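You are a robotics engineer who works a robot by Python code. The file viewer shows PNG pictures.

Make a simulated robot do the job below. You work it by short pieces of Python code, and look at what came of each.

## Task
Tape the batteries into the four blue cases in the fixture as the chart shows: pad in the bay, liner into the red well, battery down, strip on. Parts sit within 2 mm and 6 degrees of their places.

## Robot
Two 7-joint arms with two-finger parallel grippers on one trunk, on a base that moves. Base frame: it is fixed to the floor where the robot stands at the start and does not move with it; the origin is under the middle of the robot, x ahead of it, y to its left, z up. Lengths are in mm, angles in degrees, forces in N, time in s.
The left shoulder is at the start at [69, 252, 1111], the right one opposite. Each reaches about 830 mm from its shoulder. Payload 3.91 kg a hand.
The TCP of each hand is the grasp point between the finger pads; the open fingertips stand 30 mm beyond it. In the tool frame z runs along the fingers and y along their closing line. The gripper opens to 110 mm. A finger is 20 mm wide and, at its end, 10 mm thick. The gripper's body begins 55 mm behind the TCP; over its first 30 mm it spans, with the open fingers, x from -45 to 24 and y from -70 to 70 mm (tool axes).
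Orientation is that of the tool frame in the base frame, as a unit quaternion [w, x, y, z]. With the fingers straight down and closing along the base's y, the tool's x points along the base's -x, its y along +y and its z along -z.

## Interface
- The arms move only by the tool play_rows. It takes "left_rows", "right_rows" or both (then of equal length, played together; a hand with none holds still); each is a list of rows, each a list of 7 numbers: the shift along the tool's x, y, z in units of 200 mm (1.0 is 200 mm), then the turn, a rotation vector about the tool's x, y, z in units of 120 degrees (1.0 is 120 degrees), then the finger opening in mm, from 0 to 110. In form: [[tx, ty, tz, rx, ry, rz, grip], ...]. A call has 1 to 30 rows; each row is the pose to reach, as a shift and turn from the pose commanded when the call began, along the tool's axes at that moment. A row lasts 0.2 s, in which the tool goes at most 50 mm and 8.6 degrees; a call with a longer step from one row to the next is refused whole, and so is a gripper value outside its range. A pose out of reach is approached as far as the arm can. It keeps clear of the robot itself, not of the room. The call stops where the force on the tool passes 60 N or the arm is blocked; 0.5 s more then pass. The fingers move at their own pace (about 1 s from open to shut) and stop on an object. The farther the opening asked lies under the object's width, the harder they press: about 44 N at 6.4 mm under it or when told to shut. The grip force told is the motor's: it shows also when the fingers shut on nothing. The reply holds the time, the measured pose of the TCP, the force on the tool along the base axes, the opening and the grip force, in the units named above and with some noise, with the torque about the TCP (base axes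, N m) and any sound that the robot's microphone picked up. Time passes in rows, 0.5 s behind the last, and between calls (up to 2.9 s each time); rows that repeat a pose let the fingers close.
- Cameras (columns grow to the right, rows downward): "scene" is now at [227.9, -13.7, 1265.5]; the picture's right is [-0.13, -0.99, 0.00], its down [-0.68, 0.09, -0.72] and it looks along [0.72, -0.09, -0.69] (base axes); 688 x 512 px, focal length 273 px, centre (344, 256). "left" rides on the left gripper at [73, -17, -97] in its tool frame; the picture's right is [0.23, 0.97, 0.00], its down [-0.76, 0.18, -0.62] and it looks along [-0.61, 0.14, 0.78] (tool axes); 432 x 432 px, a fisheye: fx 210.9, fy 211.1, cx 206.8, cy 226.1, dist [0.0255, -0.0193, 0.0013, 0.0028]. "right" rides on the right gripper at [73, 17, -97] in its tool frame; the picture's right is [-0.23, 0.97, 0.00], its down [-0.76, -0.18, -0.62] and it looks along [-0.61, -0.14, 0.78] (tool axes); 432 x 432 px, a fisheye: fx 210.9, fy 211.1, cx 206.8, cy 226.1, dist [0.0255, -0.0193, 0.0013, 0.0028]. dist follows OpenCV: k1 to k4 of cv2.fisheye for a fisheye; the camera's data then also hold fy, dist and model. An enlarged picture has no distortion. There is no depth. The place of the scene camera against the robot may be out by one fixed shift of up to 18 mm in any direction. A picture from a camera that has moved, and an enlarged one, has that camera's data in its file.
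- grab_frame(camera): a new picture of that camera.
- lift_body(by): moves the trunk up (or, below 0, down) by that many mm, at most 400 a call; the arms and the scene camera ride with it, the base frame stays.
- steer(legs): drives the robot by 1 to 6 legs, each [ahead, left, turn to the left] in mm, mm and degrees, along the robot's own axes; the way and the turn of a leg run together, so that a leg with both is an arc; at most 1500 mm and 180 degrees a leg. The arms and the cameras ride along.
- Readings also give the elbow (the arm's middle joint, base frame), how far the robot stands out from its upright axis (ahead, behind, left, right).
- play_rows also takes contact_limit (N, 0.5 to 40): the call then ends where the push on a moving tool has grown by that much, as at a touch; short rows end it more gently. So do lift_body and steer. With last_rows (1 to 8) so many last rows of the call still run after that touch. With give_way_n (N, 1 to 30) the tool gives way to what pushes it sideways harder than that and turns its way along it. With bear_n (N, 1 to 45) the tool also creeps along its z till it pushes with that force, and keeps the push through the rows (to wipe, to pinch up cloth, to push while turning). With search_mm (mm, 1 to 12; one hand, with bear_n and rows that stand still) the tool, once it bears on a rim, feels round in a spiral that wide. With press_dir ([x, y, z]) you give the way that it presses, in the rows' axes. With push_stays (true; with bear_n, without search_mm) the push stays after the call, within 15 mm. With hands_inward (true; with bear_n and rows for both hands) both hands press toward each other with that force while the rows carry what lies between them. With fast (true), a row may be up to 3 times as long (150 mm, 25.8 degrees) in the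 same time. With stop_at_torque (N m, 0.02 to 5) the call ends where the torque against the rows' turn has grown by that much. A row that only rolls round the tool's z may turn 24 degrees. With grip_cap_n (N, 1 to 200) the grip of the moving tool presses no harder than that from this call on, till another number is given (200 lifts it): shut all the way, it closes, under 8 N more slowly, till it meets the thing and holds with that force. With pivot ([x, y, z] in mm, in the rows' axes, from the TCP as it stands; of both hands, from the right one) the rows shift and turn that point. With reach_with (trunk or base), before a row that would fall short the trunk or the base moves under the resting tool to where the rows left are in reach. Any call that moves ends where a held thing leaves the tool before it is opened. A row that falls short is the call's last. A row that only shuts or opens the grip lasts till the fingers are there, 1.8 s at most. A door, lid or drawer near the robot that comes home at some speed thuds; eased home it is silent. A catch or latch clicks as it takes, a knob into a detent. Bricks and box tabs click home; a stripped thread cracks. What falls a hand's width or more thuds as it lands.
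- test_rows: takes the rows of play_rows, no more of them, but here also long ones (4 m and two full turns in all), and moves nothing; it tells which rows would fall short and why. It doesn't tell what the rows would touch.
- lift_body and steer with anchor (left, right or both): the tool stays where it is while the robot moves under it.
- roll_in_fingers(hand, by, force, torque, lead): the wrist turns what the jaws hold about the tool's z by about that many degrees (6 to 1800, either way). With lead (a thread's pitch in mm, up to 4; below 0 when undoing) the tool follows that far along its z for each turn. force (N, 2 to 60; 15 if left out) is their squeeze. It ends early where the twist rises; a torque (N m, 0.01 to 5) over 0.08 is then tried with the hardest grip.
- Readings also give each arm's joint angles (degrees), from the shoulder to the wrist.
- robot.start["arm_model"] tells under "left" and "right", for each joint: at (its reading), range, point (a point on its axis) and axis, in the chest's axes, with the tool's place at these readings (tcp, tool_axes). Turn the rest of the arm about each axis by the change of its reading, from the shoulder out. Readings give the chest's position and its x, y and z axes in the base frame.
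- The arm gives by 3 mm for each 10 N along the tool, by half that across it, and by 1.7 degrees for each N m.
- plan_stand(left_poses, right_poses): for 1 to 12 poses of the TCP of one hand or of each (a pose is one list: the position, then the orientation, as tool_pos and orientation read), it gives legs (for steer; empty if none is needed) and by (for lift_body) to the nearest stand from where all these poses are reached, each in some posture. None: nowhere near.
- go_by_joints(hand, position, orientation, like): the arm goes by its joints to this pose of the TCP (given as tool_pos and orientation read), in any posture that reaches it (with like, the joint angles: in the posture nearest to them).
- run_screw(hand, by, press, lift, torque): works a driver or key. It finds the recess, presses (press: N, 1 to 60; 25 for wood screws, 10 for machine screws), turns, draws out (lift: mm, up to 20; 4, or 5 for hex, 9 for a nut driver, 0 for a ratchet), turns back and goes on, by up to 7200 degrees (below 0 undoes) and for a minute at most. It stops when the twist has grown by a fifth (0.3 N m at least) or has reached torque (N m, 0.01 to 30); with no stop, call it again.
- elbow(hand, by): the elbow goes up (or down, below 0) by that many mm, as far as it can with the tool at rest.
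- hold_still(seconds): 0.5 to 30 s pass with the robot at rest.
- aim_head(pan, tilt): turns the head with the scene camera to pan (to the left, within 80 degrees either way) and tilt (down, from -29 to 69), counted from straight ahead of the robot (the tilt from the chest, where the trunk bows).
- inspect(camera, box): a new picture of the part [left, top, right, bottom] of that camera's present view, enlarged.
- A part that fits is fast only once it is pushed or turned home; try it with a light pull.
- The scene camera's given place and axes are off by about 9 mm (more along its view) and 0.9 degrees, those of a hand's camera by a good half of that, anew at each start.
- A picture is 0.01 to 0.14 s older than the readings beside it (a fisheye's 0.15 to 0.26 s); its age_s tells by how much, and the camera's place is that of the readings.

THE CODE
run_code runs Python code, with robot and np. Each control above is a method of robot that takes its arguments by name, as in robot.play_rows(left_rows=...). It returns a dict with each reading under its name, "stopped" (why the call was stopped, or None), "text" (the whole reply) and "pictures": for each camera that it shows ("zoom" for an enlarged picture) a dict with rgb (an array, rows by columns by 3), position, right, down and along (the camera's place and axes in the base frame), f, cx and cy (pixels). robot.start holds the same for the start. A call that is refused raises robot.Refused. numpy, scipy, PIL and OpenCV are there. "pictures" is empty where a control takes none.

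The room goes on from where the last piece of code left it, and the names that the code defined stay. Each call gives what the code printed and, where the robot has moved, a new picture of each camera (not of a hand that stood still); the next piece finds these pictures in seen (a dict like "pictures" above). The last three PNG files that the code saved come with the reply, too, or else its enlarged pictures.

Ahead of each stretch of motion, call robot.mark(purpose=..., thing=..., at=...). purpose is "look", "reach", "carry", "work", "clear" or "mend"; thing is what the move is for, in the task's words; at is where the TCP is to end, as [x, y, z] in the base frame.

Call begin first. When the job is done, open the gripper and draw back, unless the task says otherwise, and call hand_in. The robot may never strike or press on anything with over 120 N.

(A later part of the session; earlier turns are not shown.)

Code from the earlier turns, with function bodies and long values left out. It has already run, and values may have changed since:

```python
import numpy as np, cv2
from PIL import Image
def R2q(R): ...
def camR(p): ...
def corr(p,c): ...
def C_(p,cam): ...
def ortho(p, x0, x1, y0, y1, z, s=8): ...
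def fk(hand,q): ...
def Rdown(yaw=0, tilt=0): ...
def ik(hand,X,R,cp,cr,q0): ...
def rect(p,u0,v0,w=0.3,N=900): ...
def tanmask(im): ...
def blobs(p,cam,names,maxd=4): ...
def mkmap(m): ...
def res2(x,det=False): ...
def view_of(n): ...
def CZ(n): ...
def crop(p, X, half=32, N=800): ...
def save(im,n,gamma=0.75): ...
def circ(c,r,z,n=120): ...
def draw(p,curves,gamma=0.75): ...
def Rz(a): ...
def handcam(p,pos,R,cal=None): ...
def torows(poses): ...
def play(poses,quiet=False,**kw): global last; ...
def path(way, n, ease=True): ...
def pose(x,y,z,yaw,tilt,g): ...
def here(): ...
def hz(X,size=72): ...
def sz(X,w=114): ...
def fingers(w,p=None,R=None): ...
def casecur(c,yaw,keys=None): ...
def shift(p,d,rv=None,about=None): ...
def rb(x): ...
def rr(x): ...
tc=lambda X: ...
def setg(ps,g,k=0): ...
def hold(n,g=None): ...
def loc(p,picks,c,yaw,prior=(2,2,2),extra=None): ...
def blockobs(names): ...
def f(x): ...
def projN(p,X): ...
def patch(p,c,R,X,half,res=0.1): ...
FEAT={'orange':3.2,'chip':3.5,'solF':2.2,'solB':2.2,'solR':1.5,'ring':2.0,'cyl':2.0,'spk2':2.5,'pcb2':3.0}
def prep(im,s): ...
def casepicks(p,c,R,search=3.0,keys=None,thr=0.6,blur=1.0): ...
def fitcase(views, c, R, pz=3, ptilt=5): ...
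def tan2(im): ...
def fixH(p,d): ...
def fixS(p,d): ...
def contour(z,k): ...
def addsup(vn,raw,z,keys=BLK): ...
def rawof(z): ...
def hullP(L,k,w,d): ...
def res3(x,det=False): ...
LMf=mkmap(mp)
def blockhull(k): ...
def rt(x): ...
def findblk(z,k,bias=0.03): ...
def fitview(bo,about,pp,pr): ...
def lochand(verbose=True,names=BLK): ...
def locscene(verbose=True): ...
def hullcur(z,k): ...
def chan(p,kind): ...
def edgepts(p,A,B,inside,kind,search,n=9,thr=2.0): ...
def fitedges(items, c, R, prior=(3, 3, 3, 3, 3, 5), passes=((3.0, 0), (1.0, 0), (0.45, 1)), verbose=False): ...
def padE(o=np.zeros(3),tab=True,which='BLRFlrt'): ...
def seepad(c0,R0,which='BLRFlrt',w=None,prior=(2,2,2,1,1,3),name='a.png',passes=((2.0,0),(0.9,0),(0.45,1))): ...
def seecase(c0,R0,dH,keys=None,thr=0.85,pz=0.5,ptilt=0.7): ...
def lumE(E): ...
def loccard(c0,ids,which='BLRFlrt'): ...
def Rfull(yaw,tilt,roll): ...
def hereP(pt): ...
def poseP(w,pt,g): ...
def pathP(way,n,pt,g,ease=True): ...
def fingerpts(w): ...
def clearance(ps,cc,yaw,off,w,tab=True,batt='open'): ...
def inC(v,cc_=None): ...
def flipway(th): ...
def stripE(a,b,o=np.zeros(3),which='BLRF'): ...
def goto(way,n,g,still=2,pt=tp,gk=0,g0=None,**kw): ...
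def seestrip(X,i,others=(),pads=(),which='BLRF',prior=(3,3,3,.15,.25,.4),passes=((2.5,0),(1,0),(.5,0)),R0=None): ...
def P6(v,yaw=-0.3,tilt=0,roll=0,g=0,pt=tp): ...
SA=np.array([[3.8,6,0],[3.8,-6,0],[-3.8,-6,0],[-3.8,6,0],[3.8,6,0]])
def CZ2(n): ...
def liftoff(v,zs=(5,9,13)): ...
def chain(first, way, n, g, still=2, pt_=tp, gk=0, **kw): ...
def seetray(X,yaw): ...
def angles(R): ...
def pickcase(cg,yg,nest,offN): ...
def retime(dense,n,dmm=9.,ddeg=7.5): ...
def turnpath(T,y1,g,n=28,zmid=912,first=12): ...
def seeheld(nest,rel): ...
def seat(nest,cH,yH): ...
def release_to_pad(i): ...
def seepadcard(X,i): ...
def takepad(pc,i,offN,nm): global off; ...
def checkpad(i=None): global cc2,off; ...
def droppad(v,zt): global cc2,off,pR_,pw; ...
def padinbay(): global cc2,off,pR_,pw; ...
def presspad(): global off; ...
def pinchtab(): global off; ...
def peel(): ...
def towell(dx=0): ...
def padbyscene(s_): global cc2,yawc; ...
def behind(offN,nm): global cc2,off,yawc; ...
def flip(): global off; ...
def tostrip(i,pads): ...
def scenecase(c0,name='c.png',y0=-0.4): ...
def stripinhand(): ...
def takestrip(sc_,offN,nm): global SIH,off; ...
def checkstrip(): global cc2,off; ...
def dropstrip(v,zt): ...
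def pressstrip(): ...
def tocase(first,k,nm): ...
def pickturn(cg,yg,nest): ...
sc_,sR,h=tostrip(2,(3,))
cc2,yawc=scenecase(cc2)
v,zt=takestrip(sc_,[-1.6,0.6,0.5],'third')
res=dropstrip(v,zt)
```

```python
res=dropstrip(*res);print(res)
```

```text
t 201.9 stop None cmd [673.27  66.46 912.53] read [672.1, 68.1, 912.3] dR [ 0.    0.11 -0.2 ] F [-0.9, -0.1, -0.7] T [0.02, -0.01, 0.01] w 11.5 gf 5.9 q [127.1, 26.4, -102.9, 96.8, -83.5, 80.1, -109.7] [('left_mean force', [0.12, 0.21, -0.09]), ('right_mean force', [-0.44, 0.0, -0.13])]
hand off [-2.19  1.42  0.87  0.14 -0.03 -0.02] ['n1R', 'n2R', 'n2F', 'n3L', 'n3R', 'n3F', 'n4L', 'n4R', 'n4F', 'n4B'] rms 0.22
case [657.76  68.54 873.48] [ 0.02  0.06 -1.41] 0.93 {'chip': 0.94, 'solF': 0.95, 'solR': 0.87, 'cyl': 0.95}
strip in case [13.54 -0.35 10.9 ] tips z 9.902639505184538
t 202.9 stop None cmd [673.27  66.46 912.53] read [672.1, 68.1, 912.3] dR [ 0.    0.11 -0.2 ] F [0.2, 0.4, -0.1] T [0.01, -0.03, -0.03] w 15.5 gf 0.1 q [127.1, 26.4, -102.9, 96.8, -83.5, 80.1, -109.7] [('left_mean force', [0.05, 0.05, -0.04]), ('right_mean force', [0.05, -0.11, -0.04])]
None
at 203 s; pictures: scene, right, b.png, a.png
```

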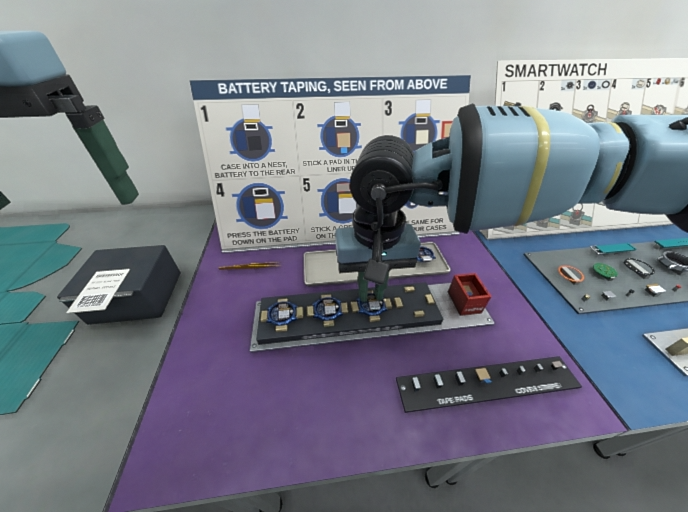

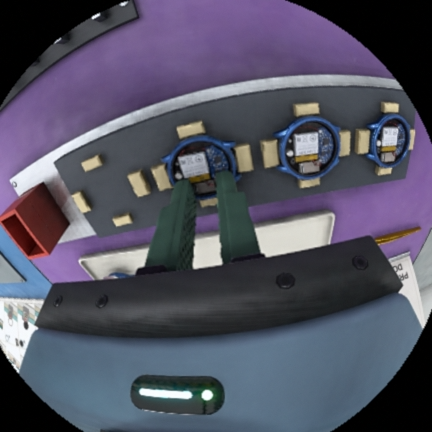

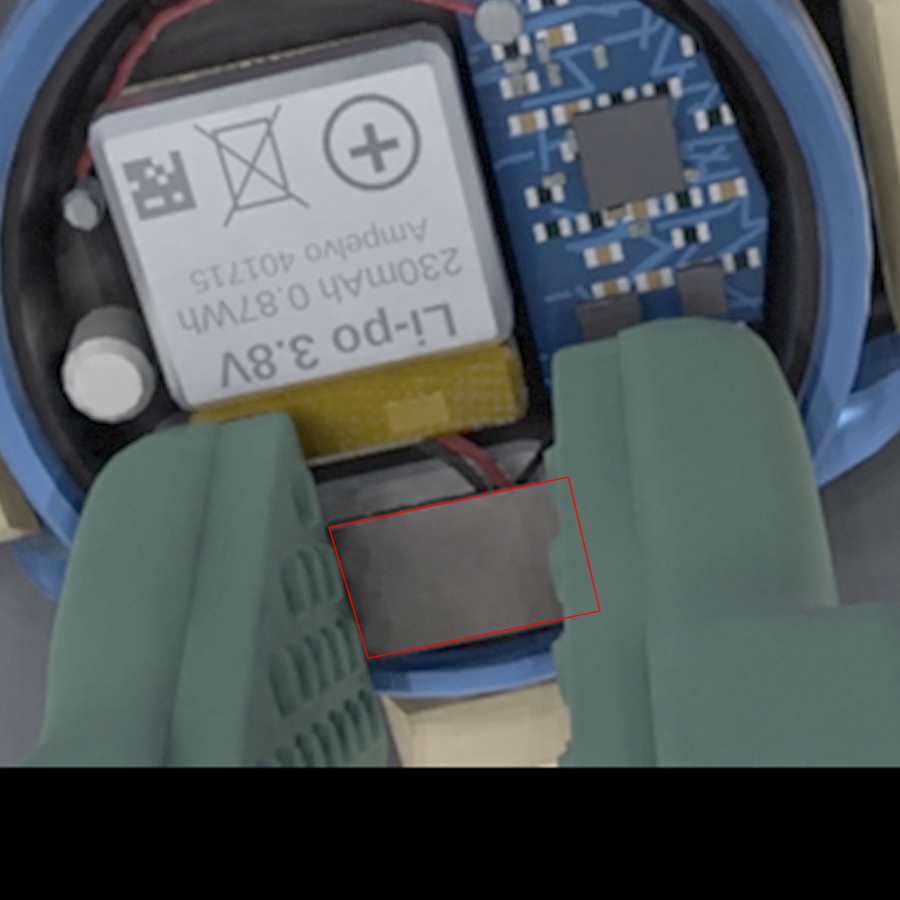

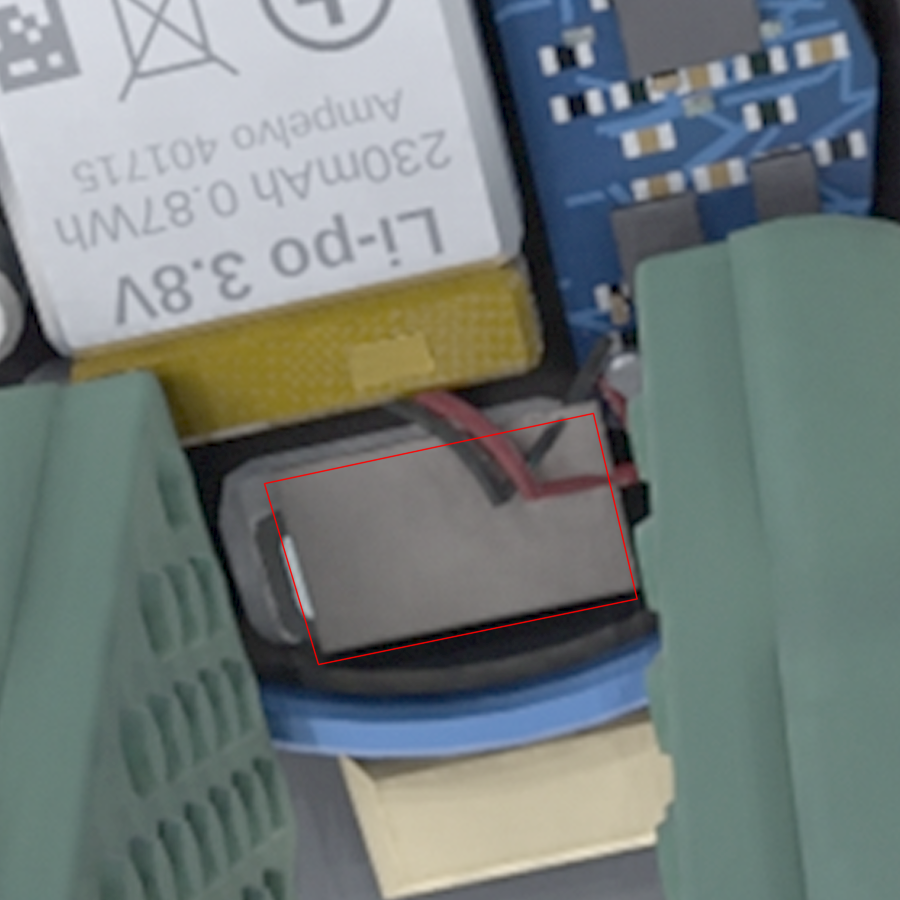

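```python
import inspect as _i
def rect(p,c,yaw,z,xr=(4,22),yr=(-12,10),k=40):
    xs=np.arange(xr[1],xr[0],-1/k);ys=np.arange(yr[1],yr[0],-1/k)
    Xg,Yg=np.meshgrid(xs,ys,indexing='ij')
    W=np.stack([Xg,Yg,np.full_like(Xg,z)],-1)@Rz(yaw).T+c
    D=W-p['position'];d=D@p['along']
    u=p['f']*(D@p['right'])/d+p['cx'];v=p['f']*(D@p['down'])/d+p['cy']
    im=cv2.remap(np.ascontiguousarray(p['rgb']),u.astype('f4'),v.astype('f4'),cv2.INTER_CUBIC)
    im=(255*(im/255.)**0.6).astype('u1').copy()
    for x in range(xr[0],xr[1]+1,2):
        r_=int((xr[1]-x)*k);cv2.line(im,(0,r_),(14,r_),(255,255,0),1);cv2.putText(im,str(x),(16,r_+5),0,0.5,(255,255,0),1)
    for y in range(yr[0],yr[1]+1,2):
        c_=int((yr[1]-y)*k);cv2.line(im,(c_,0),(c_,14),(255,255,0),1);cv2.putText(im,str(y),(c_-8,28),0,0.5,(255,255,0),1)
    return im
print(SA,cc2,yawc)
dH=lochand();h=fixH(hz(cc2+[12,0,8],72),dH)
Image.fromarray(rect(h,cc2,yawc,8.2)).save('a.png')
# case 2 and case 1 by scene
dS=locscene()
ims=[]
for n in ('n1C','n2C'):
    c0=np.array([LMf[n][0],LMf[n][1],873.5])
    c_,y_=scenecase(c0,'tmp.png')
    s_=fixS(sz(c_),dS);ims.append(rect(s_,c_,y_,8.2,k=30))
Image.fromarray(np.hstack(ims)).save('b.png')
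```

```text
[[ 3.8  6.   0. ]
 [ 3.8 -6.   0. ]
 [-3.8 -6.   0. ]
 [-3.8  6.   0. ]
 [ 3.8  6.   0. ]] [657.76  68.54 873.5 ] -1.2925425582601506
hand off [-2.19  1.36  0.88  0.17 -0.04 -0.02] ['n1R', 'n2R', 'n2F', 'n3L', 'n3F', 'n4L', 'n4R', 'n4F', 'n4B'] rms 0.23
scene off [-0.8   0.58  1.22 -0.08 -0.05 -0.01] 13 rms 0.45
scene off [-0.79  0.61  1.25 -0.09 -0.04 -0.01] 13 rms 0.46
case by scene [658.85 215.37 873.5 ] [ 0.05 -0.11 -0.92] 0.78 7
scene off [-0.81  0.63  1.27 -0.09 -0.04 -0.01] 13 rms 0.46
case by scene [658.28 141.64 873.5 ] [ 0.04 -0.08 -1.37] 0.71 7
at 203 s; pictures: a.png, tmp.png, b.png
```

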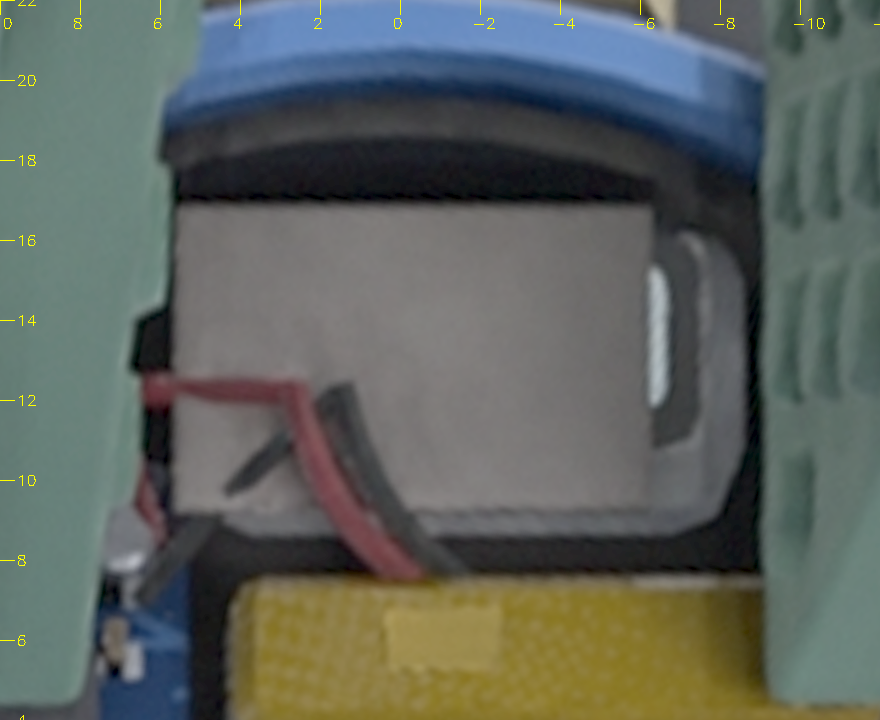

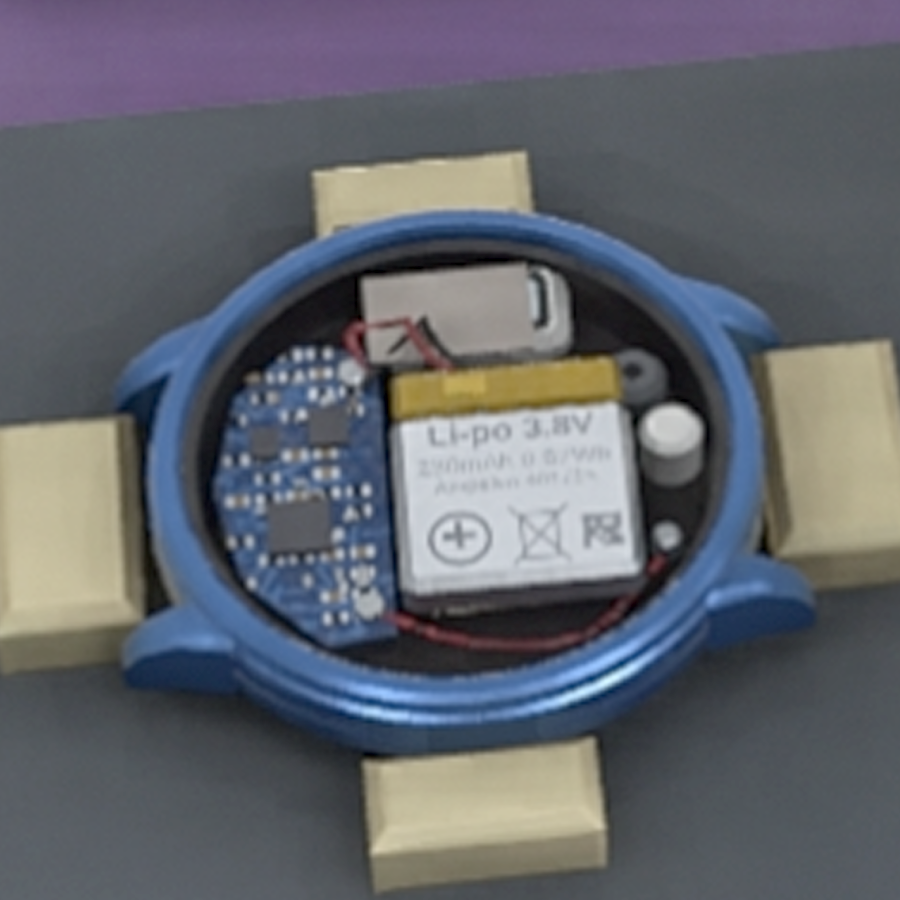

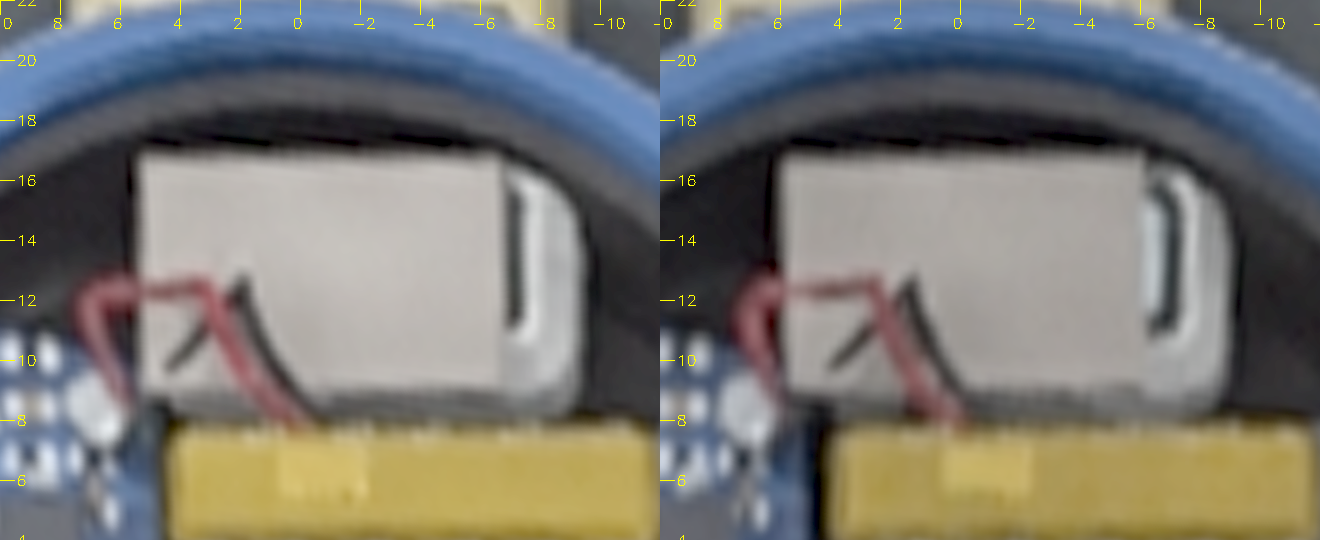

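```python
import os,glob
print(os.getcwd());fs=sorted(glob.glob('*'),key=os.path.getmtime);print(len(fs),fs[:60],fs[-20:])
print(FEAT)
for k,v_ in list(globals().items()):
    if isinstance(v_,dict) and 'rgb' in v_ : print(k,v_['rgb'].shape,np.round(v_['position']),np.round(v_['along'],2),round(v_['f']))
```

```text
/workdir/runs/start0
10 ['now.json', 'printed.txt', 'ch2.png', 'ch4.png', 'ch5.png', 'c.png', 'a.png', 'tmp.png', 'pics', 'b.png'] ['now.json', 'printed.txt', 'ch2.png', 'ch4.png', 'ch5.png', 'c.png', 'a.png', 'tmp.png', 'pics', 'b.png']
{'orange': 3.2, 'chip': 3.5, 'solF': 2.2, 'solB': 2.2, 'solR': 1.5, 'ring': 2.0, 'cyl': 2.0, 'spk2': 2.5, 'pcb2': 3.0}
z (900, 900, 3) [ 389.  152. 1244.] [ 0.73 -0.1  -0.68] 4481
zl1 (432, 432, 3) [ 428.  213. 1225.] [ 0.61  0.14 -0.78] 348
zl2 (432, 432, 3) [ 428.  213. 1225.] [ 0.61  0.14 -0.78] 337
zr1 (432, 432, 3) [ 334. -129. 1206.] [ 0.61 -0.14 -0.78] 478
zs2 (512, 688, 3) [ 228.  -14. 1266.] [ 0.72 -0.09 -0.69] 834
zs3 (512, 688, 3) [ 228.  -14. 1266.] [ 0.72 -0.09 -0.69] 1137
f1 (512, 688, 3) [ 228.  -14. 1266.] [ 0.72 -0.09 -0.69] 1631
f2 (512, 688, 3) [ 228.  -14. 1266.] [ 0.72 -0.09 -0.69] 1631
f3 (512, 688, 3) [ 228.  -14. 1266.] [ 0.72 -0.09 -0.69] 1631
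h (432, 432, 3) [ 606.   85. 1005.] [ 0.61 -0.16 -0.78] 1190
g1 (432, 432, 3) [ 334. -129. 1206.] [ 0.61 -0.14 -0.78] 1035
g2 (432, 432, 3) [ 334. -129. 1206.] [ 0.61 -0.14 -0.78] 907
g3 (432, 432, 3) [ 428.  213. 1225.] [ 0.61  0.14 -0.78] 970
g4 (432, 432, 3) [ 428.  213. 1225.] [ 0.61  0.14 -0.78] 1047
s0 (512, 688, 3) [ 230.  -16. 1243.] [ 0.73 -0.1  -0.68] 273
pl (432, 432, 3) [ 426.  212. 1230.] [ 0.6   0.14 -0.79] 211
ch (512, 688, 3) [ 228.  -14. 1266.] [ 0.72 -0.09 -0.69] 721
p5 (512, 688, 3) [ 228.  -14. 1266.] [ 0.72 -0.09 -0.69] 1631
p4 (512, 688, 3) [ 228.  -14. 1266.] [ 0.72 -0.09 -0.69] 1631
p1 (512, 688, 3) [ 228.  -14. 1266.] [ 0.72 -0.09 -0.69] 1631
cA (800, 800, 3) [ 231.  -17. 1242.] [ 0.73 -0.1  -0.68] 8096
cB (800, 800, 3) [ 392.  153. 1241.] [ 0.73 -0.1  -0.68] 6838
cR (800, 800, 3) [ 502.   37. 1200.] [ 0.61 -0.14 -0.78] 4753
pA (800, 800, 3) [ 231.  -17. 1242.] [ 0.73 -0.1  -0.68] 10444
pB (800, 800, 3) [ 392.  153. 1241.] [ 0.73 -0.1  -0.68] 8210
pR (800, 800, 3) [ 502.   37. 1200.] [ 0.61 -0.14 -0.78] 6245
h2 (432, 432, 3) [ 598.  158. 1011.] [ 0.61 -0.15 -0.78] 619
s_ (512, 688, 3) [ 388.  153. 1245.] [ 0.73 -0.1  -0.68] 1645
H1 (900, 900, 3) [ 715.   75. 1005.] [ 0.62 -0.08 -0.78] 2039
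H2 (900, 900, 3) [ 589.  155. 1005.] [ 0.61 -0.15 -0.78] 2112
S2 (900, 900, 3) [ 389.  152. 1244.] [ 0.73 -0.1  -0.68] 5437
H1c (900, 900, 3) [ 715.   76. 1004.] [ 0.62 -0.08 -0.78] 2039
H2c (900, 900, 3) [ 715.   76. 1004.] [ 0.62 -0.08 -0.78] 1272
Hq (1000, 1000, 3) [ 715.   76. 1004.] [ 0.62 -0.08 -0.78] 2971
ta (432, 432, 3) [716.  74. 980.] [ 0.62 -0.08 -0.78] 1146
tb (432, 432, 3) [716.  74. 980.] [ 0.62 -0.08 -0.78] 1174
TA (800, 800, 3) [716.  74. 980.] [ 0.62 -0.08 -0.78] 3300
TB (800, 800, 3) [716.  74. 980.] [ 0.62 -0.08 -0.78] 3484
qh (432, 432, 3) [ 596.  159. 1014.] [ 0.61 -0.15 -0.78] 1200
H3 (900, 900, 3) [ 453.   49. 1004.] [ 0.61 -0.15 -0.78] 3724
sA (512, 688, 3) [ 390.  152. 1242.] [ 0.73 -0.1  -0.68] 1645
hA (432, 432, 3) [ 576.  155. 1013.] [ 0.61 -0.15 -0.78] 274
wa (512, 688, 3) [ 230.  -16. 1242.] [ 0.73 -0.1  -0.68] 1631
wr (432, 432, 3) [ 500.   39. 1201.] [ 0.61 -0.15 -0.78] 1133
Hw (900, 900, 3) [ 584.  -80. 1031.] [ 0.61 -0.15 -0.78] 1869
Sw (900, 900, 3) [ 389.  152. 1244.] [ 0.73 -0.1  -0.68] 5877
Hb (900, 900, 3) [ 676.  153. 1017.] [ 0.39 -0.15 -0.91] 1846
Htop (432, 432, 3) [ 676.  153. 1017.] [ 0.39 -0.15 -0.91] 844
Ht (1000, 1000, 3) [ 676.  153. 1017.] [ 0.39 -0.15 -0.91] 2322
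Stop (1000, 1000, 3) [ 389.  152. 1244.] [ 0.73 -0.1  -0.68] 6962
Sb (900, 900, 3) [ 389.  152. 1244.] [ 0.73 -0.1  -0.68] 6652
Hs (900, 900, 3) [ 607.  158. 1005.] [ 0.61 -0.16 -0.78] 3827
at 203 s; pictures: none, as the robot has not moved
```

View /workdir/runs/start0/ch5.png

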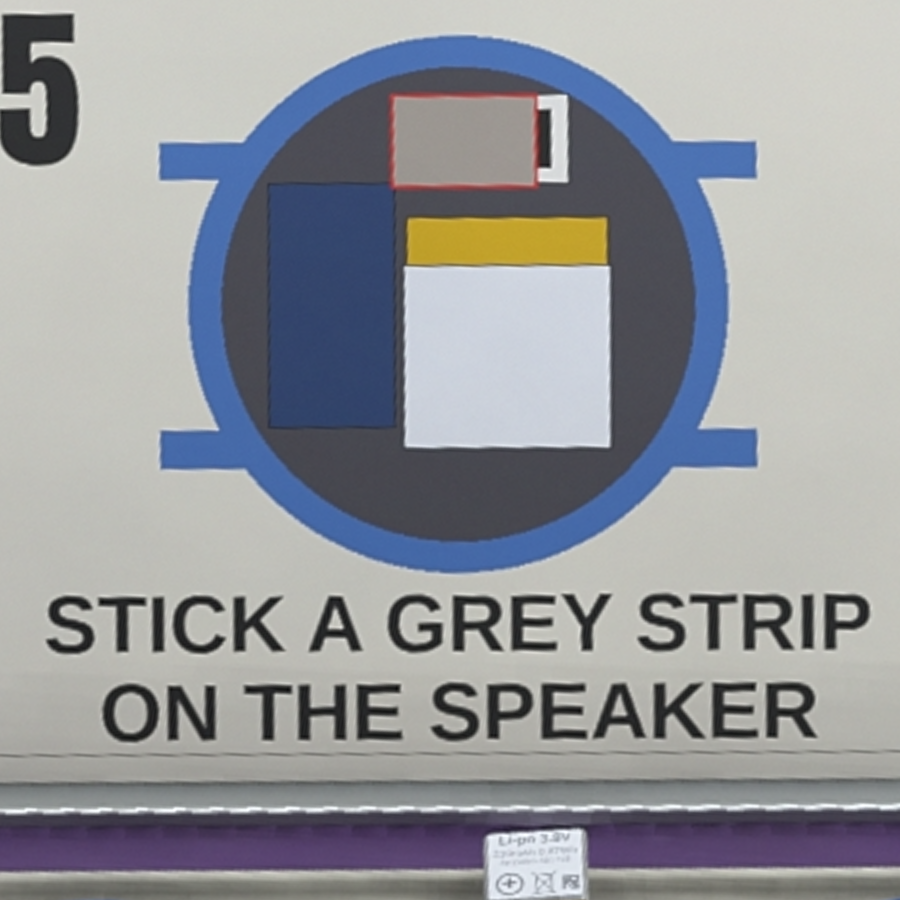

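View /workdir/runs/start0/ch4.png

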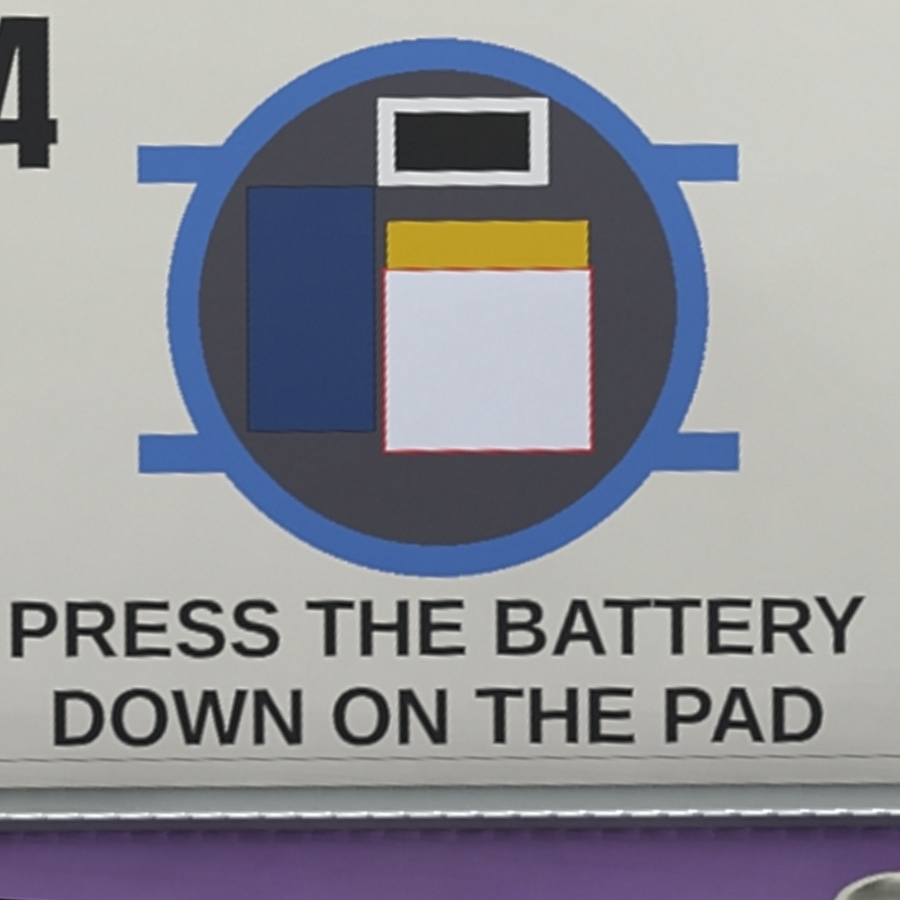

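View /workdir/runs/start0/ch2.png

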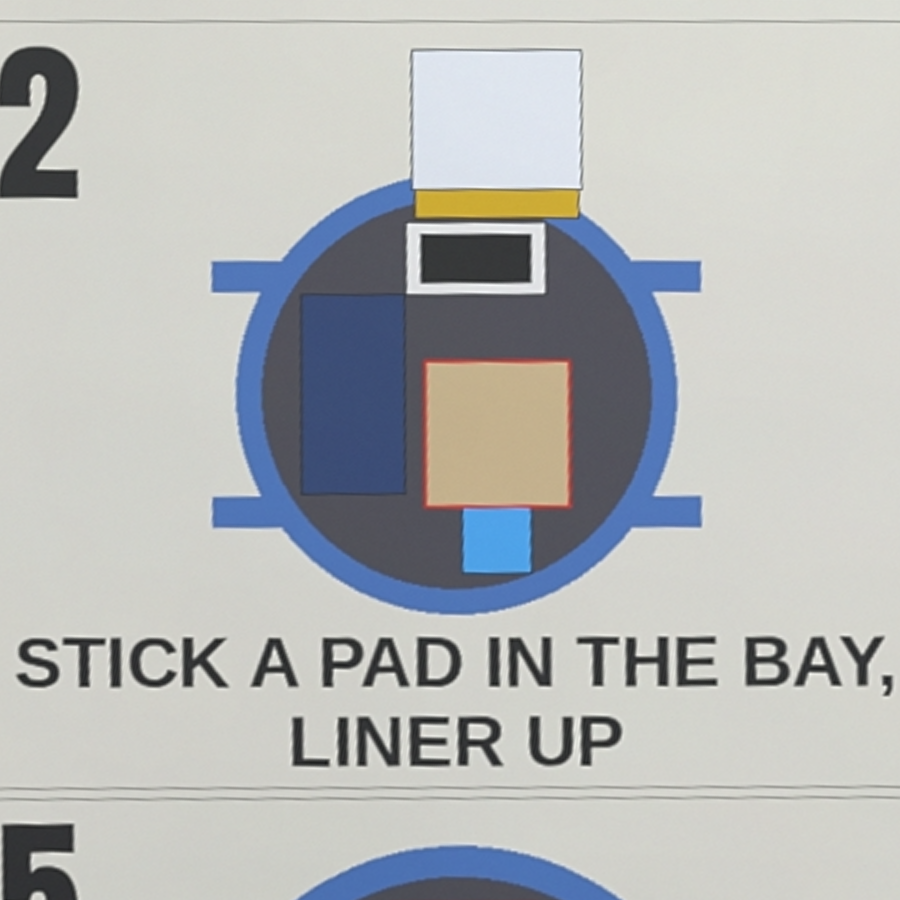

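```python
first,r=pressstrip()
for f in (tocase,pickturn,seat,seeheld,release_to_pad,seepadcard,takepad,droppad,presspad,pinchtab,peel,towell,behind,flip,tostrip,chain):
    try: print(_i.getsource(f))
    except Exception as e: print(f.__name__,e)
print({k:np.round(v_,1) for k,v_ in LMf.items()})
```

```text
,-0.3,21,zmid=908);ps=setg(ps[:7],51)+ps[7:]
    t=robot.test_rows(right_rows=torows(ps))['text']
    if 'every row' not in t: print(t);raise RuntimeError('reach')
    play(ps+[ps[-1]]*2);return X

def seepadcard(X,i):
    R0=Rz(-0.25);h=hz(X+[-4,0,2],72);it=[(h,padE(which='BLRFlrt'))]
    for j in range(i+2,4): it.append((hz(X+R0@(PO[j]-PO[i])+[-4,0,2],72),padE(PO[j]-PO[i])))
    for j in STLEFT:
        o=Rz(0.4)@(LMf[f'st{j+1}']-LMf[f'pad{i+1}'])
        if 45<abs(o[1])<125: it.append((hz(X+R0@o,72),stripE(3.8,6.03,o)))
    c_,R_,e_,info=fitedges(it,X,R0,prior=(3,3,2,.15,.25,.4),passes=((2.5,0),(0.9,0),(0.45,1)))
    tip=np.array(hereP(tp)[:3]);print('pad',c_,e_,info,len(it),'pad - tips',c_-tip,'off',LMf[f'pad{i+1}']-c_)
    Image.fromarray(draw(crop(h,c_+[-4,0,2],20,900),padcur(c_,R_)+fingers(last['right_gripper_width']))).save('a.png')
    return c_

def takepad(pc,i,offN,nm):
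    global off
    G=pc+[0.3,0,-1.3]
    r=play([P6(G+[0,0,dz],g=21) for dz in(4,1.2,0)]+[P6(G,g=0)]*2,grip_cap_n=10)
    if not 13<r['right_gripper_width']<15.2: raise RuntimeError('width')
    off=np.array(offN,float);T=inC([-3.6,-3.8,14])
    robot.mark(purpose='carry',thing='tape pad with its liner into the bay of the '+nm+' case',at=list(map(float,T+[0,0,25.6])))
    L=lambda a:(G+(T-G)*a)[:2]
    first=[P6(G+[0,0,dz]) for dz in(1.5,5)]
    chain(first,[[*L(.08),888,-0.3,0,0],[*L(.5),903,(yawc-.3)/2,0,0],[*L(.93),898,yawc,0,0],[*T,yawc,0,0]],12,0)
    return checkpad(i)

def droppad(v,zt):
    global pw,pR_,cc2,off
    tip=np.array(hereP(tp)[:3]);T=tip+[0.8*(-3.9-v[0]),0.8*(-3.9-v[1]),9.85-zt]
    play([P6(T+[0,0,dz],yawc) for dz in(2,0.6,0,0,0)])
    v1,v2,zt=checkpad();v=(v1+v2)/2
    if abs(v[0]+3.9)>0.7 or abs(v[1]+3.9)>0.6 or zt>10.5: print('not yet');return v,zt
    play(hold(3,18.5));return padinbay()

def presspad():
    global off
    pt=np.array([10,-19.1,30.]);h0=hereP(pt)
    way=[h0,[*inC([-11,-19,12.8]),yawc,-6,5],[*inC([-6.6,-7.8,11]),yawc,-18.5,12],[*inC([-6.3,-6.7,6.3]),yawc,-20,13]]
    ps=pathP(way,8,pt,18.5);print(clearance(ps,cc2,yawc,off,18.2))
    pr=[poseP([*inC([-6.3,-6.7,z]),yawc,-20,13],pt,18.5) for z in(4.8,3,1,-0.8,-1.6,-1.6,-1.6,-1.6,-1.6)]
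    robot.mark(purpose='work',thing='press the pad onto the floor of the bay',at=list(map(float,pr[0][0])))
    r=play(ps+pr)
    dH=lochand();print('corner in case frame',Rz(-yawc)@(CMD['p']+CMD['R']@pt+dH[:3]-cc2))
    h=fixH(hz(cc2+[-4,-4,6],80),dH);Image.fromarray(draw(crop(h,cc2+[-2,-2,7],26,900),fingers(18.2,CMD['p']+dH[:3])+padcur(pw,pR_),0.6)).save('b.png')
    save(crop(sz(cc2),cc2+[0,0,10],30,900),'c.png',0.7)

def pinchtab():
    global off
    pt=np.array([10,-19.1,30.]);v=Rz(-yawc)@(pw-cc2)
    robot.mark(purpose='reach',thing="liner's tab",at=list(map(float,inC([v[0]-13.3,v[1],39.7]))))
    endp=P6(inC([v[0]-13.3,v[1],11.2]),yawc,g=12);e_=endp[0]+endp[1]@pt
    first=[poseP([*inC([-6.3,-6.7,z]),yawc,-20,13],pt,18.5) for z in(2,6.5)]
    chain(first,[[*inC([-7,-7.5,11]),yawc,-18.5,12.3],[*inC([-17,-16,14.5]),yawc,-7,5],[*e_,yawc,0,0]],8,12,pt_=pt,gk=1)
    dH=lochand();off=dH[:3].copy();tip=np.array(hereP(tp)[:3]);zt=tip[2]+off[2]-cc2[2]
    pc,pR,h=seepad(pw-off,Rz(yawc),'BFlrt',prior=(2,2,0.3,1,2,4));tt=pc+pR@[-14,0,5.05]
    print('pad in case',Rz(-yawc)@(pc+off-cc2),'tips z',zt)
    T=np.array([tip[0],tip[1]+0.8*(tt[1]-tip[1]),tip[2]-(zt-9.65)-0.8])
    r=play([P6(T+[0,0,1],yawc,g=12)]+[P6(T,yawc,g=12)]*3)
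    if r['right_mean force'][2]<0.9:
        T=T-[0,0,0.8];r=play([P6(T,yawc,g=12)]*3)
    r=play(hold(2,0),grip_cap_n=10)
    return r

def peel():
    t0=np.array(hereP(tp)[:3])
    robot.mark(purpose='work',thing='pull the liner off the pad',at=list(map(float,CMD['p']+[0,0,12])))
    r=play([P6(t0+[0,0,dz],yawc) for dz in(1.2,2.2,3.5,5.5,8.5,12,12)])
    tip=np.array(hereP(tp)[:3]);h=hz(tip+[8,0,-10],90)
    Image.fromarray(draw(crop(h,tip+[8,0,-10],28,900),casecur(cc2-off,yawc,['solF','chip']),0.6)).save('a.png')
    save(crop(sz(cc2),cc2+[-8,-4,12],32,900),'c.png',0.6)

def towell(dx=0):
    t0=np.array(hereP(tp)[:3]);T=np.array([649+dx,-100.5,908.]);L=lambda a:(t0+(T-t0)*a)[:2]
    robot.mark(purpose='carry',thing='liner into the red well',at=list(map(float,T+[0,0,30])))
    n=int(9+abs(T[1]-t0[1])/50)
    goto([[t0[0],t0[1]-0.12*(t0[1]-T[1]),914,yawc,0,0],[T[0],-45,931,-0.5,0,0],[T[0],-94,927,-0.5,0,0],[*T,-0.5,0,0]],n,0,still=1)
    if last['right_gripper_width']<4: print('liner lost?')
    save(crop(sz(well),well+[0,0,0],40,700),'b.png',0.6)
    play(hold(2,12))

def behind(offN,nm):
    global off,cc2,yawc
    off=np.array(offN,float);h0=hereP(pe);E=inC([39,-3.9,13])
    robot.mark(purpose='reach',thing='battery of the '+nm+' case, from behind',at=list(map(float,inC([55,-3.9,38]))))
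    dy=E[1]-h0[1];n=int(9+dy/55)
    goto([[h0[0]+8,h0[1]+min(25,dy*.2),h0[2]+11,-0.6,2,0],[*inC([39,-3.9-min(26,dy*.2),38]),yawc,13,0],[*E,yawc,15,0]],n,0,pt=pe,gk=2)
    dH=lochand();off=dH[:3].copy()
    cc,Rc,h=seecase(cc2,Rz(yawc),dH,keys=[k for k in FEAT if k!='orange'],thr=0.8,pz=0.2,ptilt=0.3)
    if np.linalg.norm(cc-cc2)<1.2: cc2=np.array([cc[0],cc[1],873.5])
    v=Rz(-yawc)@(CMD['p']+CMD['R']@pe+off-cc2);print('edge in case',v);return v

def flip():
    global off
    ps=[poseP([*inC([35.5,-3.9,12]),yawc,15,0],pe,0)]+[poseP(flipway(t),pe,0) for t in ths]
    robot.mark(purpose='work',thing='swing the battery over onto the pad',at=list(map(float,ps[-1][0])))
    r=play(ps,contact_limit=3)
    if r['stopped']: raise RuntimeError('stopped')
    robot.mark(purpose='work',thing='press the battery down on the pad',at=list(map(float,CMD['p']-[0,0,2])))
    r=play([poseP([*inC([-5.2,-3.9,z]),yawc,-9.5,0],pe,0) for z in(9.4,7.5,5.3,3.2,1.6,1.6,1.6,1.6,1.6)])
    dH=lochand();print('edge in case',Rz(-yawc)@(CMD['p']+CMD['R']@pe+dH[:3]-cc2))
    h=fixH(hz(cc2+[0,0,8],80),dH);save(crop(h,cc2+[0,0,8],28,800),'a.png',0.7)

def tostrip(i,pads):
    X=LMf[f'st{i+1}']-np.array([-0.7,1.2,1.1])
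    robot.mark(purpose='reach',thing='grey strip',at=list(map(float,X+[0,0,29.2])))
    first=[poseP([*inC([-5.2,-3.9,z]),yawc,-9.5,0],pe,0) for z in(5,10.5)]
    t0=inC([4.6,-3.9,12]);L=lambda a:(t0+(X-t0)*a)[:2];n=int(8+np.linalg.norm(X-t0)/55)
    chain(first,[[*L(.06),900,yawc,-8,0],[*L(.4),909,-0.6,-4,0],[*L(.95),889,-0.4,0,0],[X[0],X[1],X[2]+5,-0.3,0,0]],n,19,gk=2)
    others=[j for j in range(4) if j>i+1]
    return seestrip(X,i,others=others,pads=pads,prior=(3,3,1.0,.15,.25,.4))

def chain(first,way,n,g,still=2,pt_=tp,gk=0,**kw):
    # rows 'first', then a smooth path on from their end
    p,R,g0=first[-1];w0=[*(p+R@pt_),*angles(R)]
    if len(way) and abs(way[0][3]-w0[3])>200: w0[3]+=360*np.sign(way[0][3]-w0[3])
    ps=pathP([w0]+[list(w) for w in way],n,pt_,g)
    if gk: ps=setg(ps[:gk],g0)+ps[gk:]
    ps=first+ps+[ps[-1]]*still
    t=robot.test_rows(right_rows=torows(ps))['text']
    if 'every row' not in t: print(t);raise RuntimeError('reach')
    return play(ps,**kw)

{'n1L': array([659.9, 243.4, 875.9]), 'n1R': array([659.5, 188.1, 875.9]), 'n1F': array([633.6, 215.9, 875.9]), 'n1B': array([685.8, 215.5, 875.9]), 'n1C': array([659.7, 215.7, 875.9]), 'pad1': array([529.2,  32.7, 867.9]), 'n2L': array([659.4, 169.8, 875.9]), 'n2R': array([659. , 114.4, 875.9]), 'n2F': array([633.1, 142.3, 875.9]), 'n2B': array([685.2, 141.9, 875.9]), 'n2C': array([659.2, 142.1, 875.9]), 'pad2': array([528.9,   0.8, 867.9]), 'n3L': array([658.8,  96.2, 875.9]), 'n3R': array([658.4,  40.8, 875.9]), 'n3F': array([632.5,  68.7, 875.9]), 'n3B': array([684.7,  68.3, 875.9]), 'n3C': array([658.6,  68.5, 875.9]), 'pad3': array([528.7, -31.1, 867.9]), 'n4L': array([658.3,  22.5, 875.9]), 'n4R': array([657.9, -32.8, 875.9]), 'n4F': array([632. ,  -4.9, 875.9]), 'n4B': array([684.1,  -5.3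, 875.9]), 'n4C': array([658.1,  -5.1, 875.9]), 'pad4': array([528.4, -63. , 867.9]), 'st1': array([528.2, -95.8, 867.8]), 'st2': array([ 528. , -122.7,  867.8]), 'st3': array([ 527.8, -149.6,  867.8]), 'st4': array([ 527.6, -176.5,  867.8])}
at 206 s; pictures: scene, right, b.png
```

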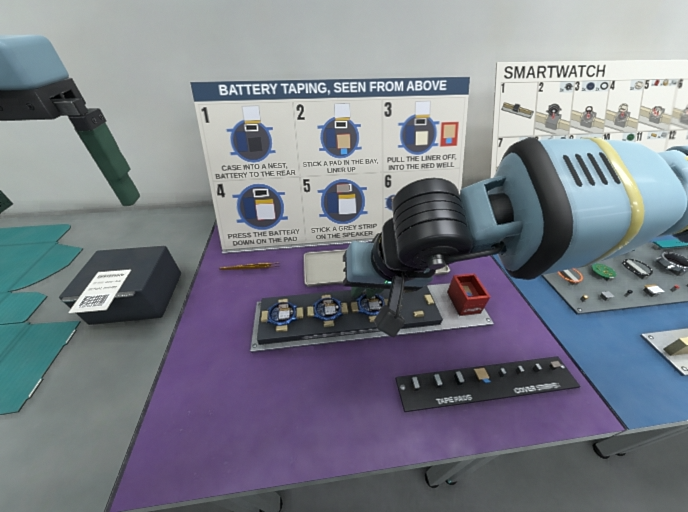

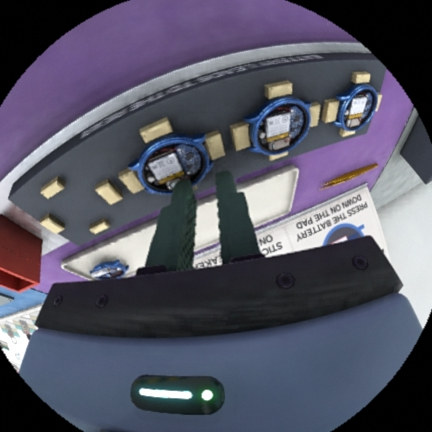

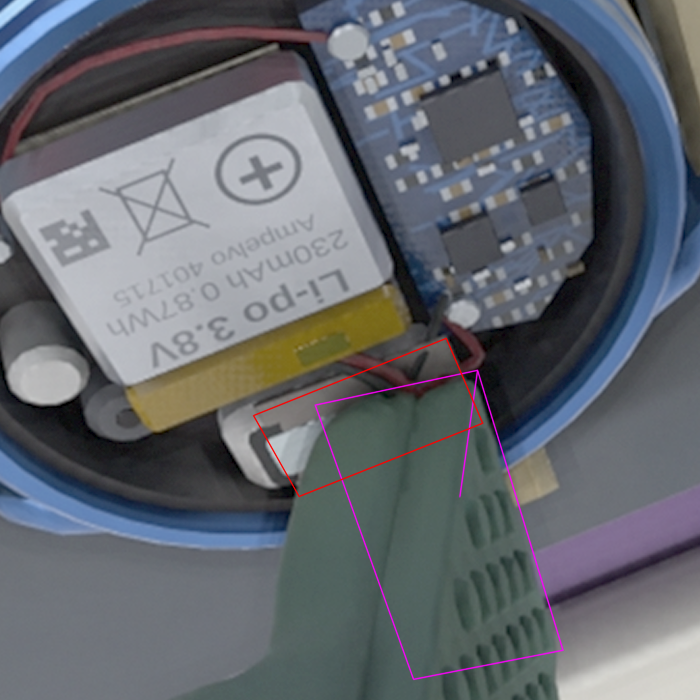

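```python
cg,yg=tocase(first,'4','fourth')
c3,y3=scenecase(cc2)
print(cg,yg)
```

```text
t 209.5 stop None cmd [789.05 -70.58 900.33] read [790.3, -69.8, 900.0] dR [-0.11 -0.11 -0.01] F [0.3, -0.7, 0.2] T [-0.03, 0.0, 0.0] w 50.3 gf 0.0 q [123.8, 30.9, -103.9, 68.9, -81.9, 81.0, -142.9] [('left_mean force', [0.24, -0.25, -0.1]), ('right_mean force', [-0.02, -0.63, -0.08])]
case [787.91 -72.21 853.73] [  -0.04    0.17 -179.88] 1.16 {'orange': 0.95, 'solF': 0.78, 'solB': 0.79, 'solR': 0.95, 'ring': 0.84, 'cyl': 0.89, 'pcb2': 0.78} case - tips [ -1.15  -1.63 -16.6 ]
scene off [-0.94  0.85  1.73 -0.11 -0.03 -0.02] 13 rms 0.46
case by scene [658.04  67.94 873.51] [ 0.01 -0.09 -1.8 ] 0.77 7
[787.91 -72.21 853.73] -179.87926260936402
at 210 s; pictures: scene, right, a.png, c.png
```

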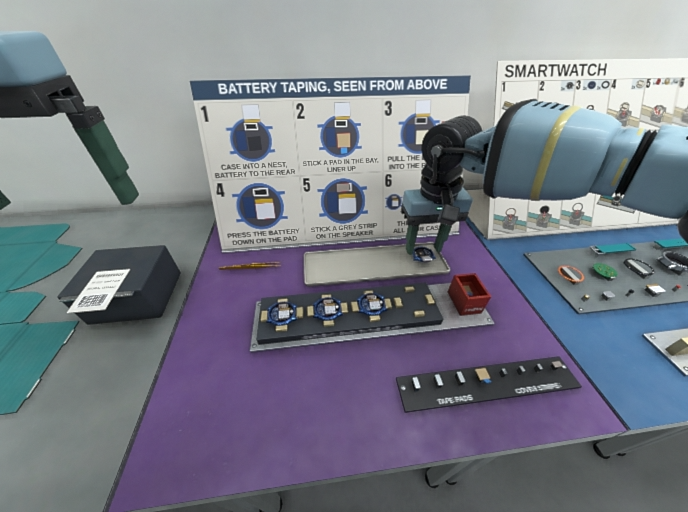

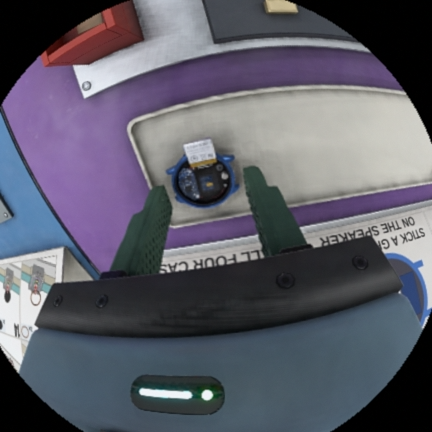

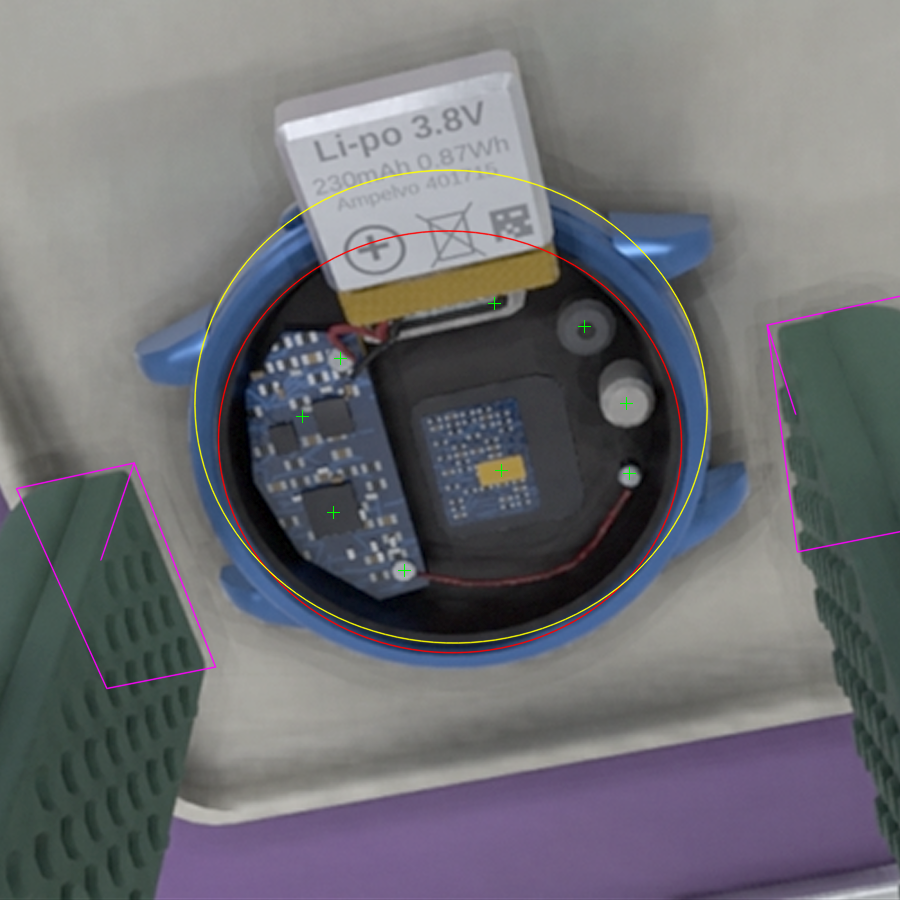

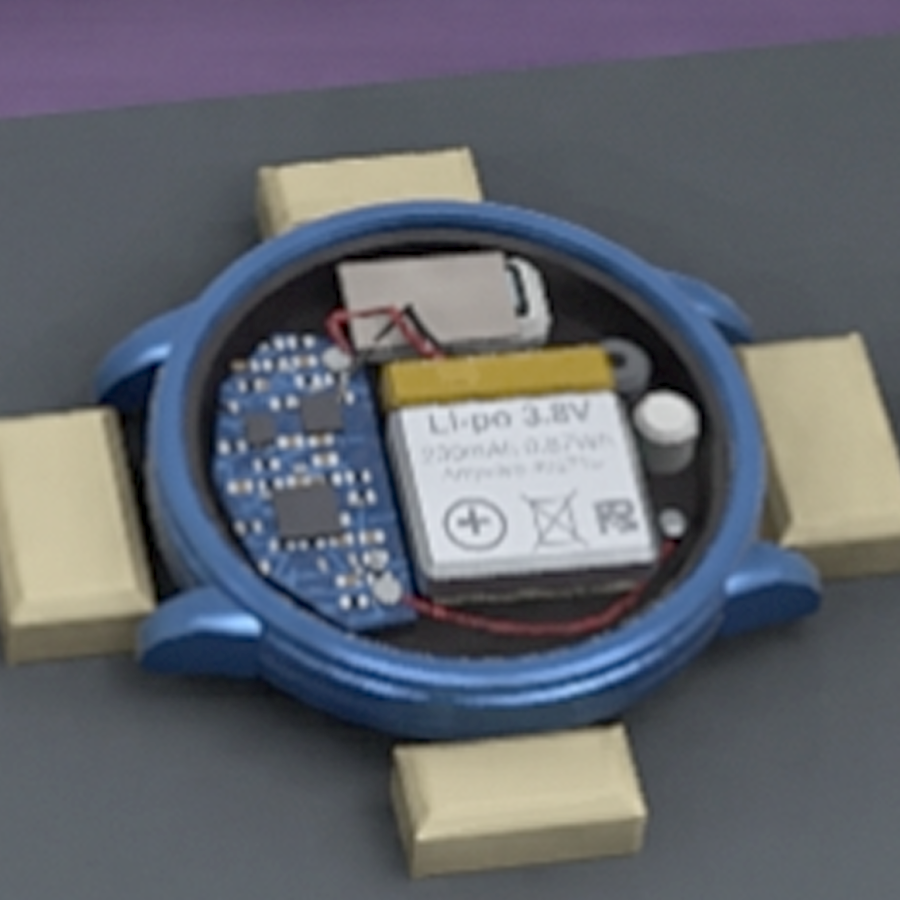

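```python
h=hz(cg+[0,-25,0],130);dS=locscene();s_=fixS(sz(cg+[0,-15,0]),dS)
cur=[]
for z,col in((853.5,(255,0,0)),(861.3,(0,255,0))):
    for y in(-35,-45):
        cur.append((np.array([[cg[0]-45,cg[1]+y,z],[cg[0]+45,cg[1]+y,z]]),col))
Image.fromarray(draw(crop(h,cg+[0,-25,0],55,900),cur,0.9)).save('a.png')
o=np.array([-2.0,1.5,0.5])
Image.fromarray(draw(crop(s_,cg+o+[0,-20,0],55,900),[(c+o,col) for c,col in cur],0.9)).save('b.png')
```

```text
scene off [-0.93  0.92  1.68 -0.13 -0.03 -0.02] 13 rms 0.46
at 210 s; pictures: a.png, b.png
```

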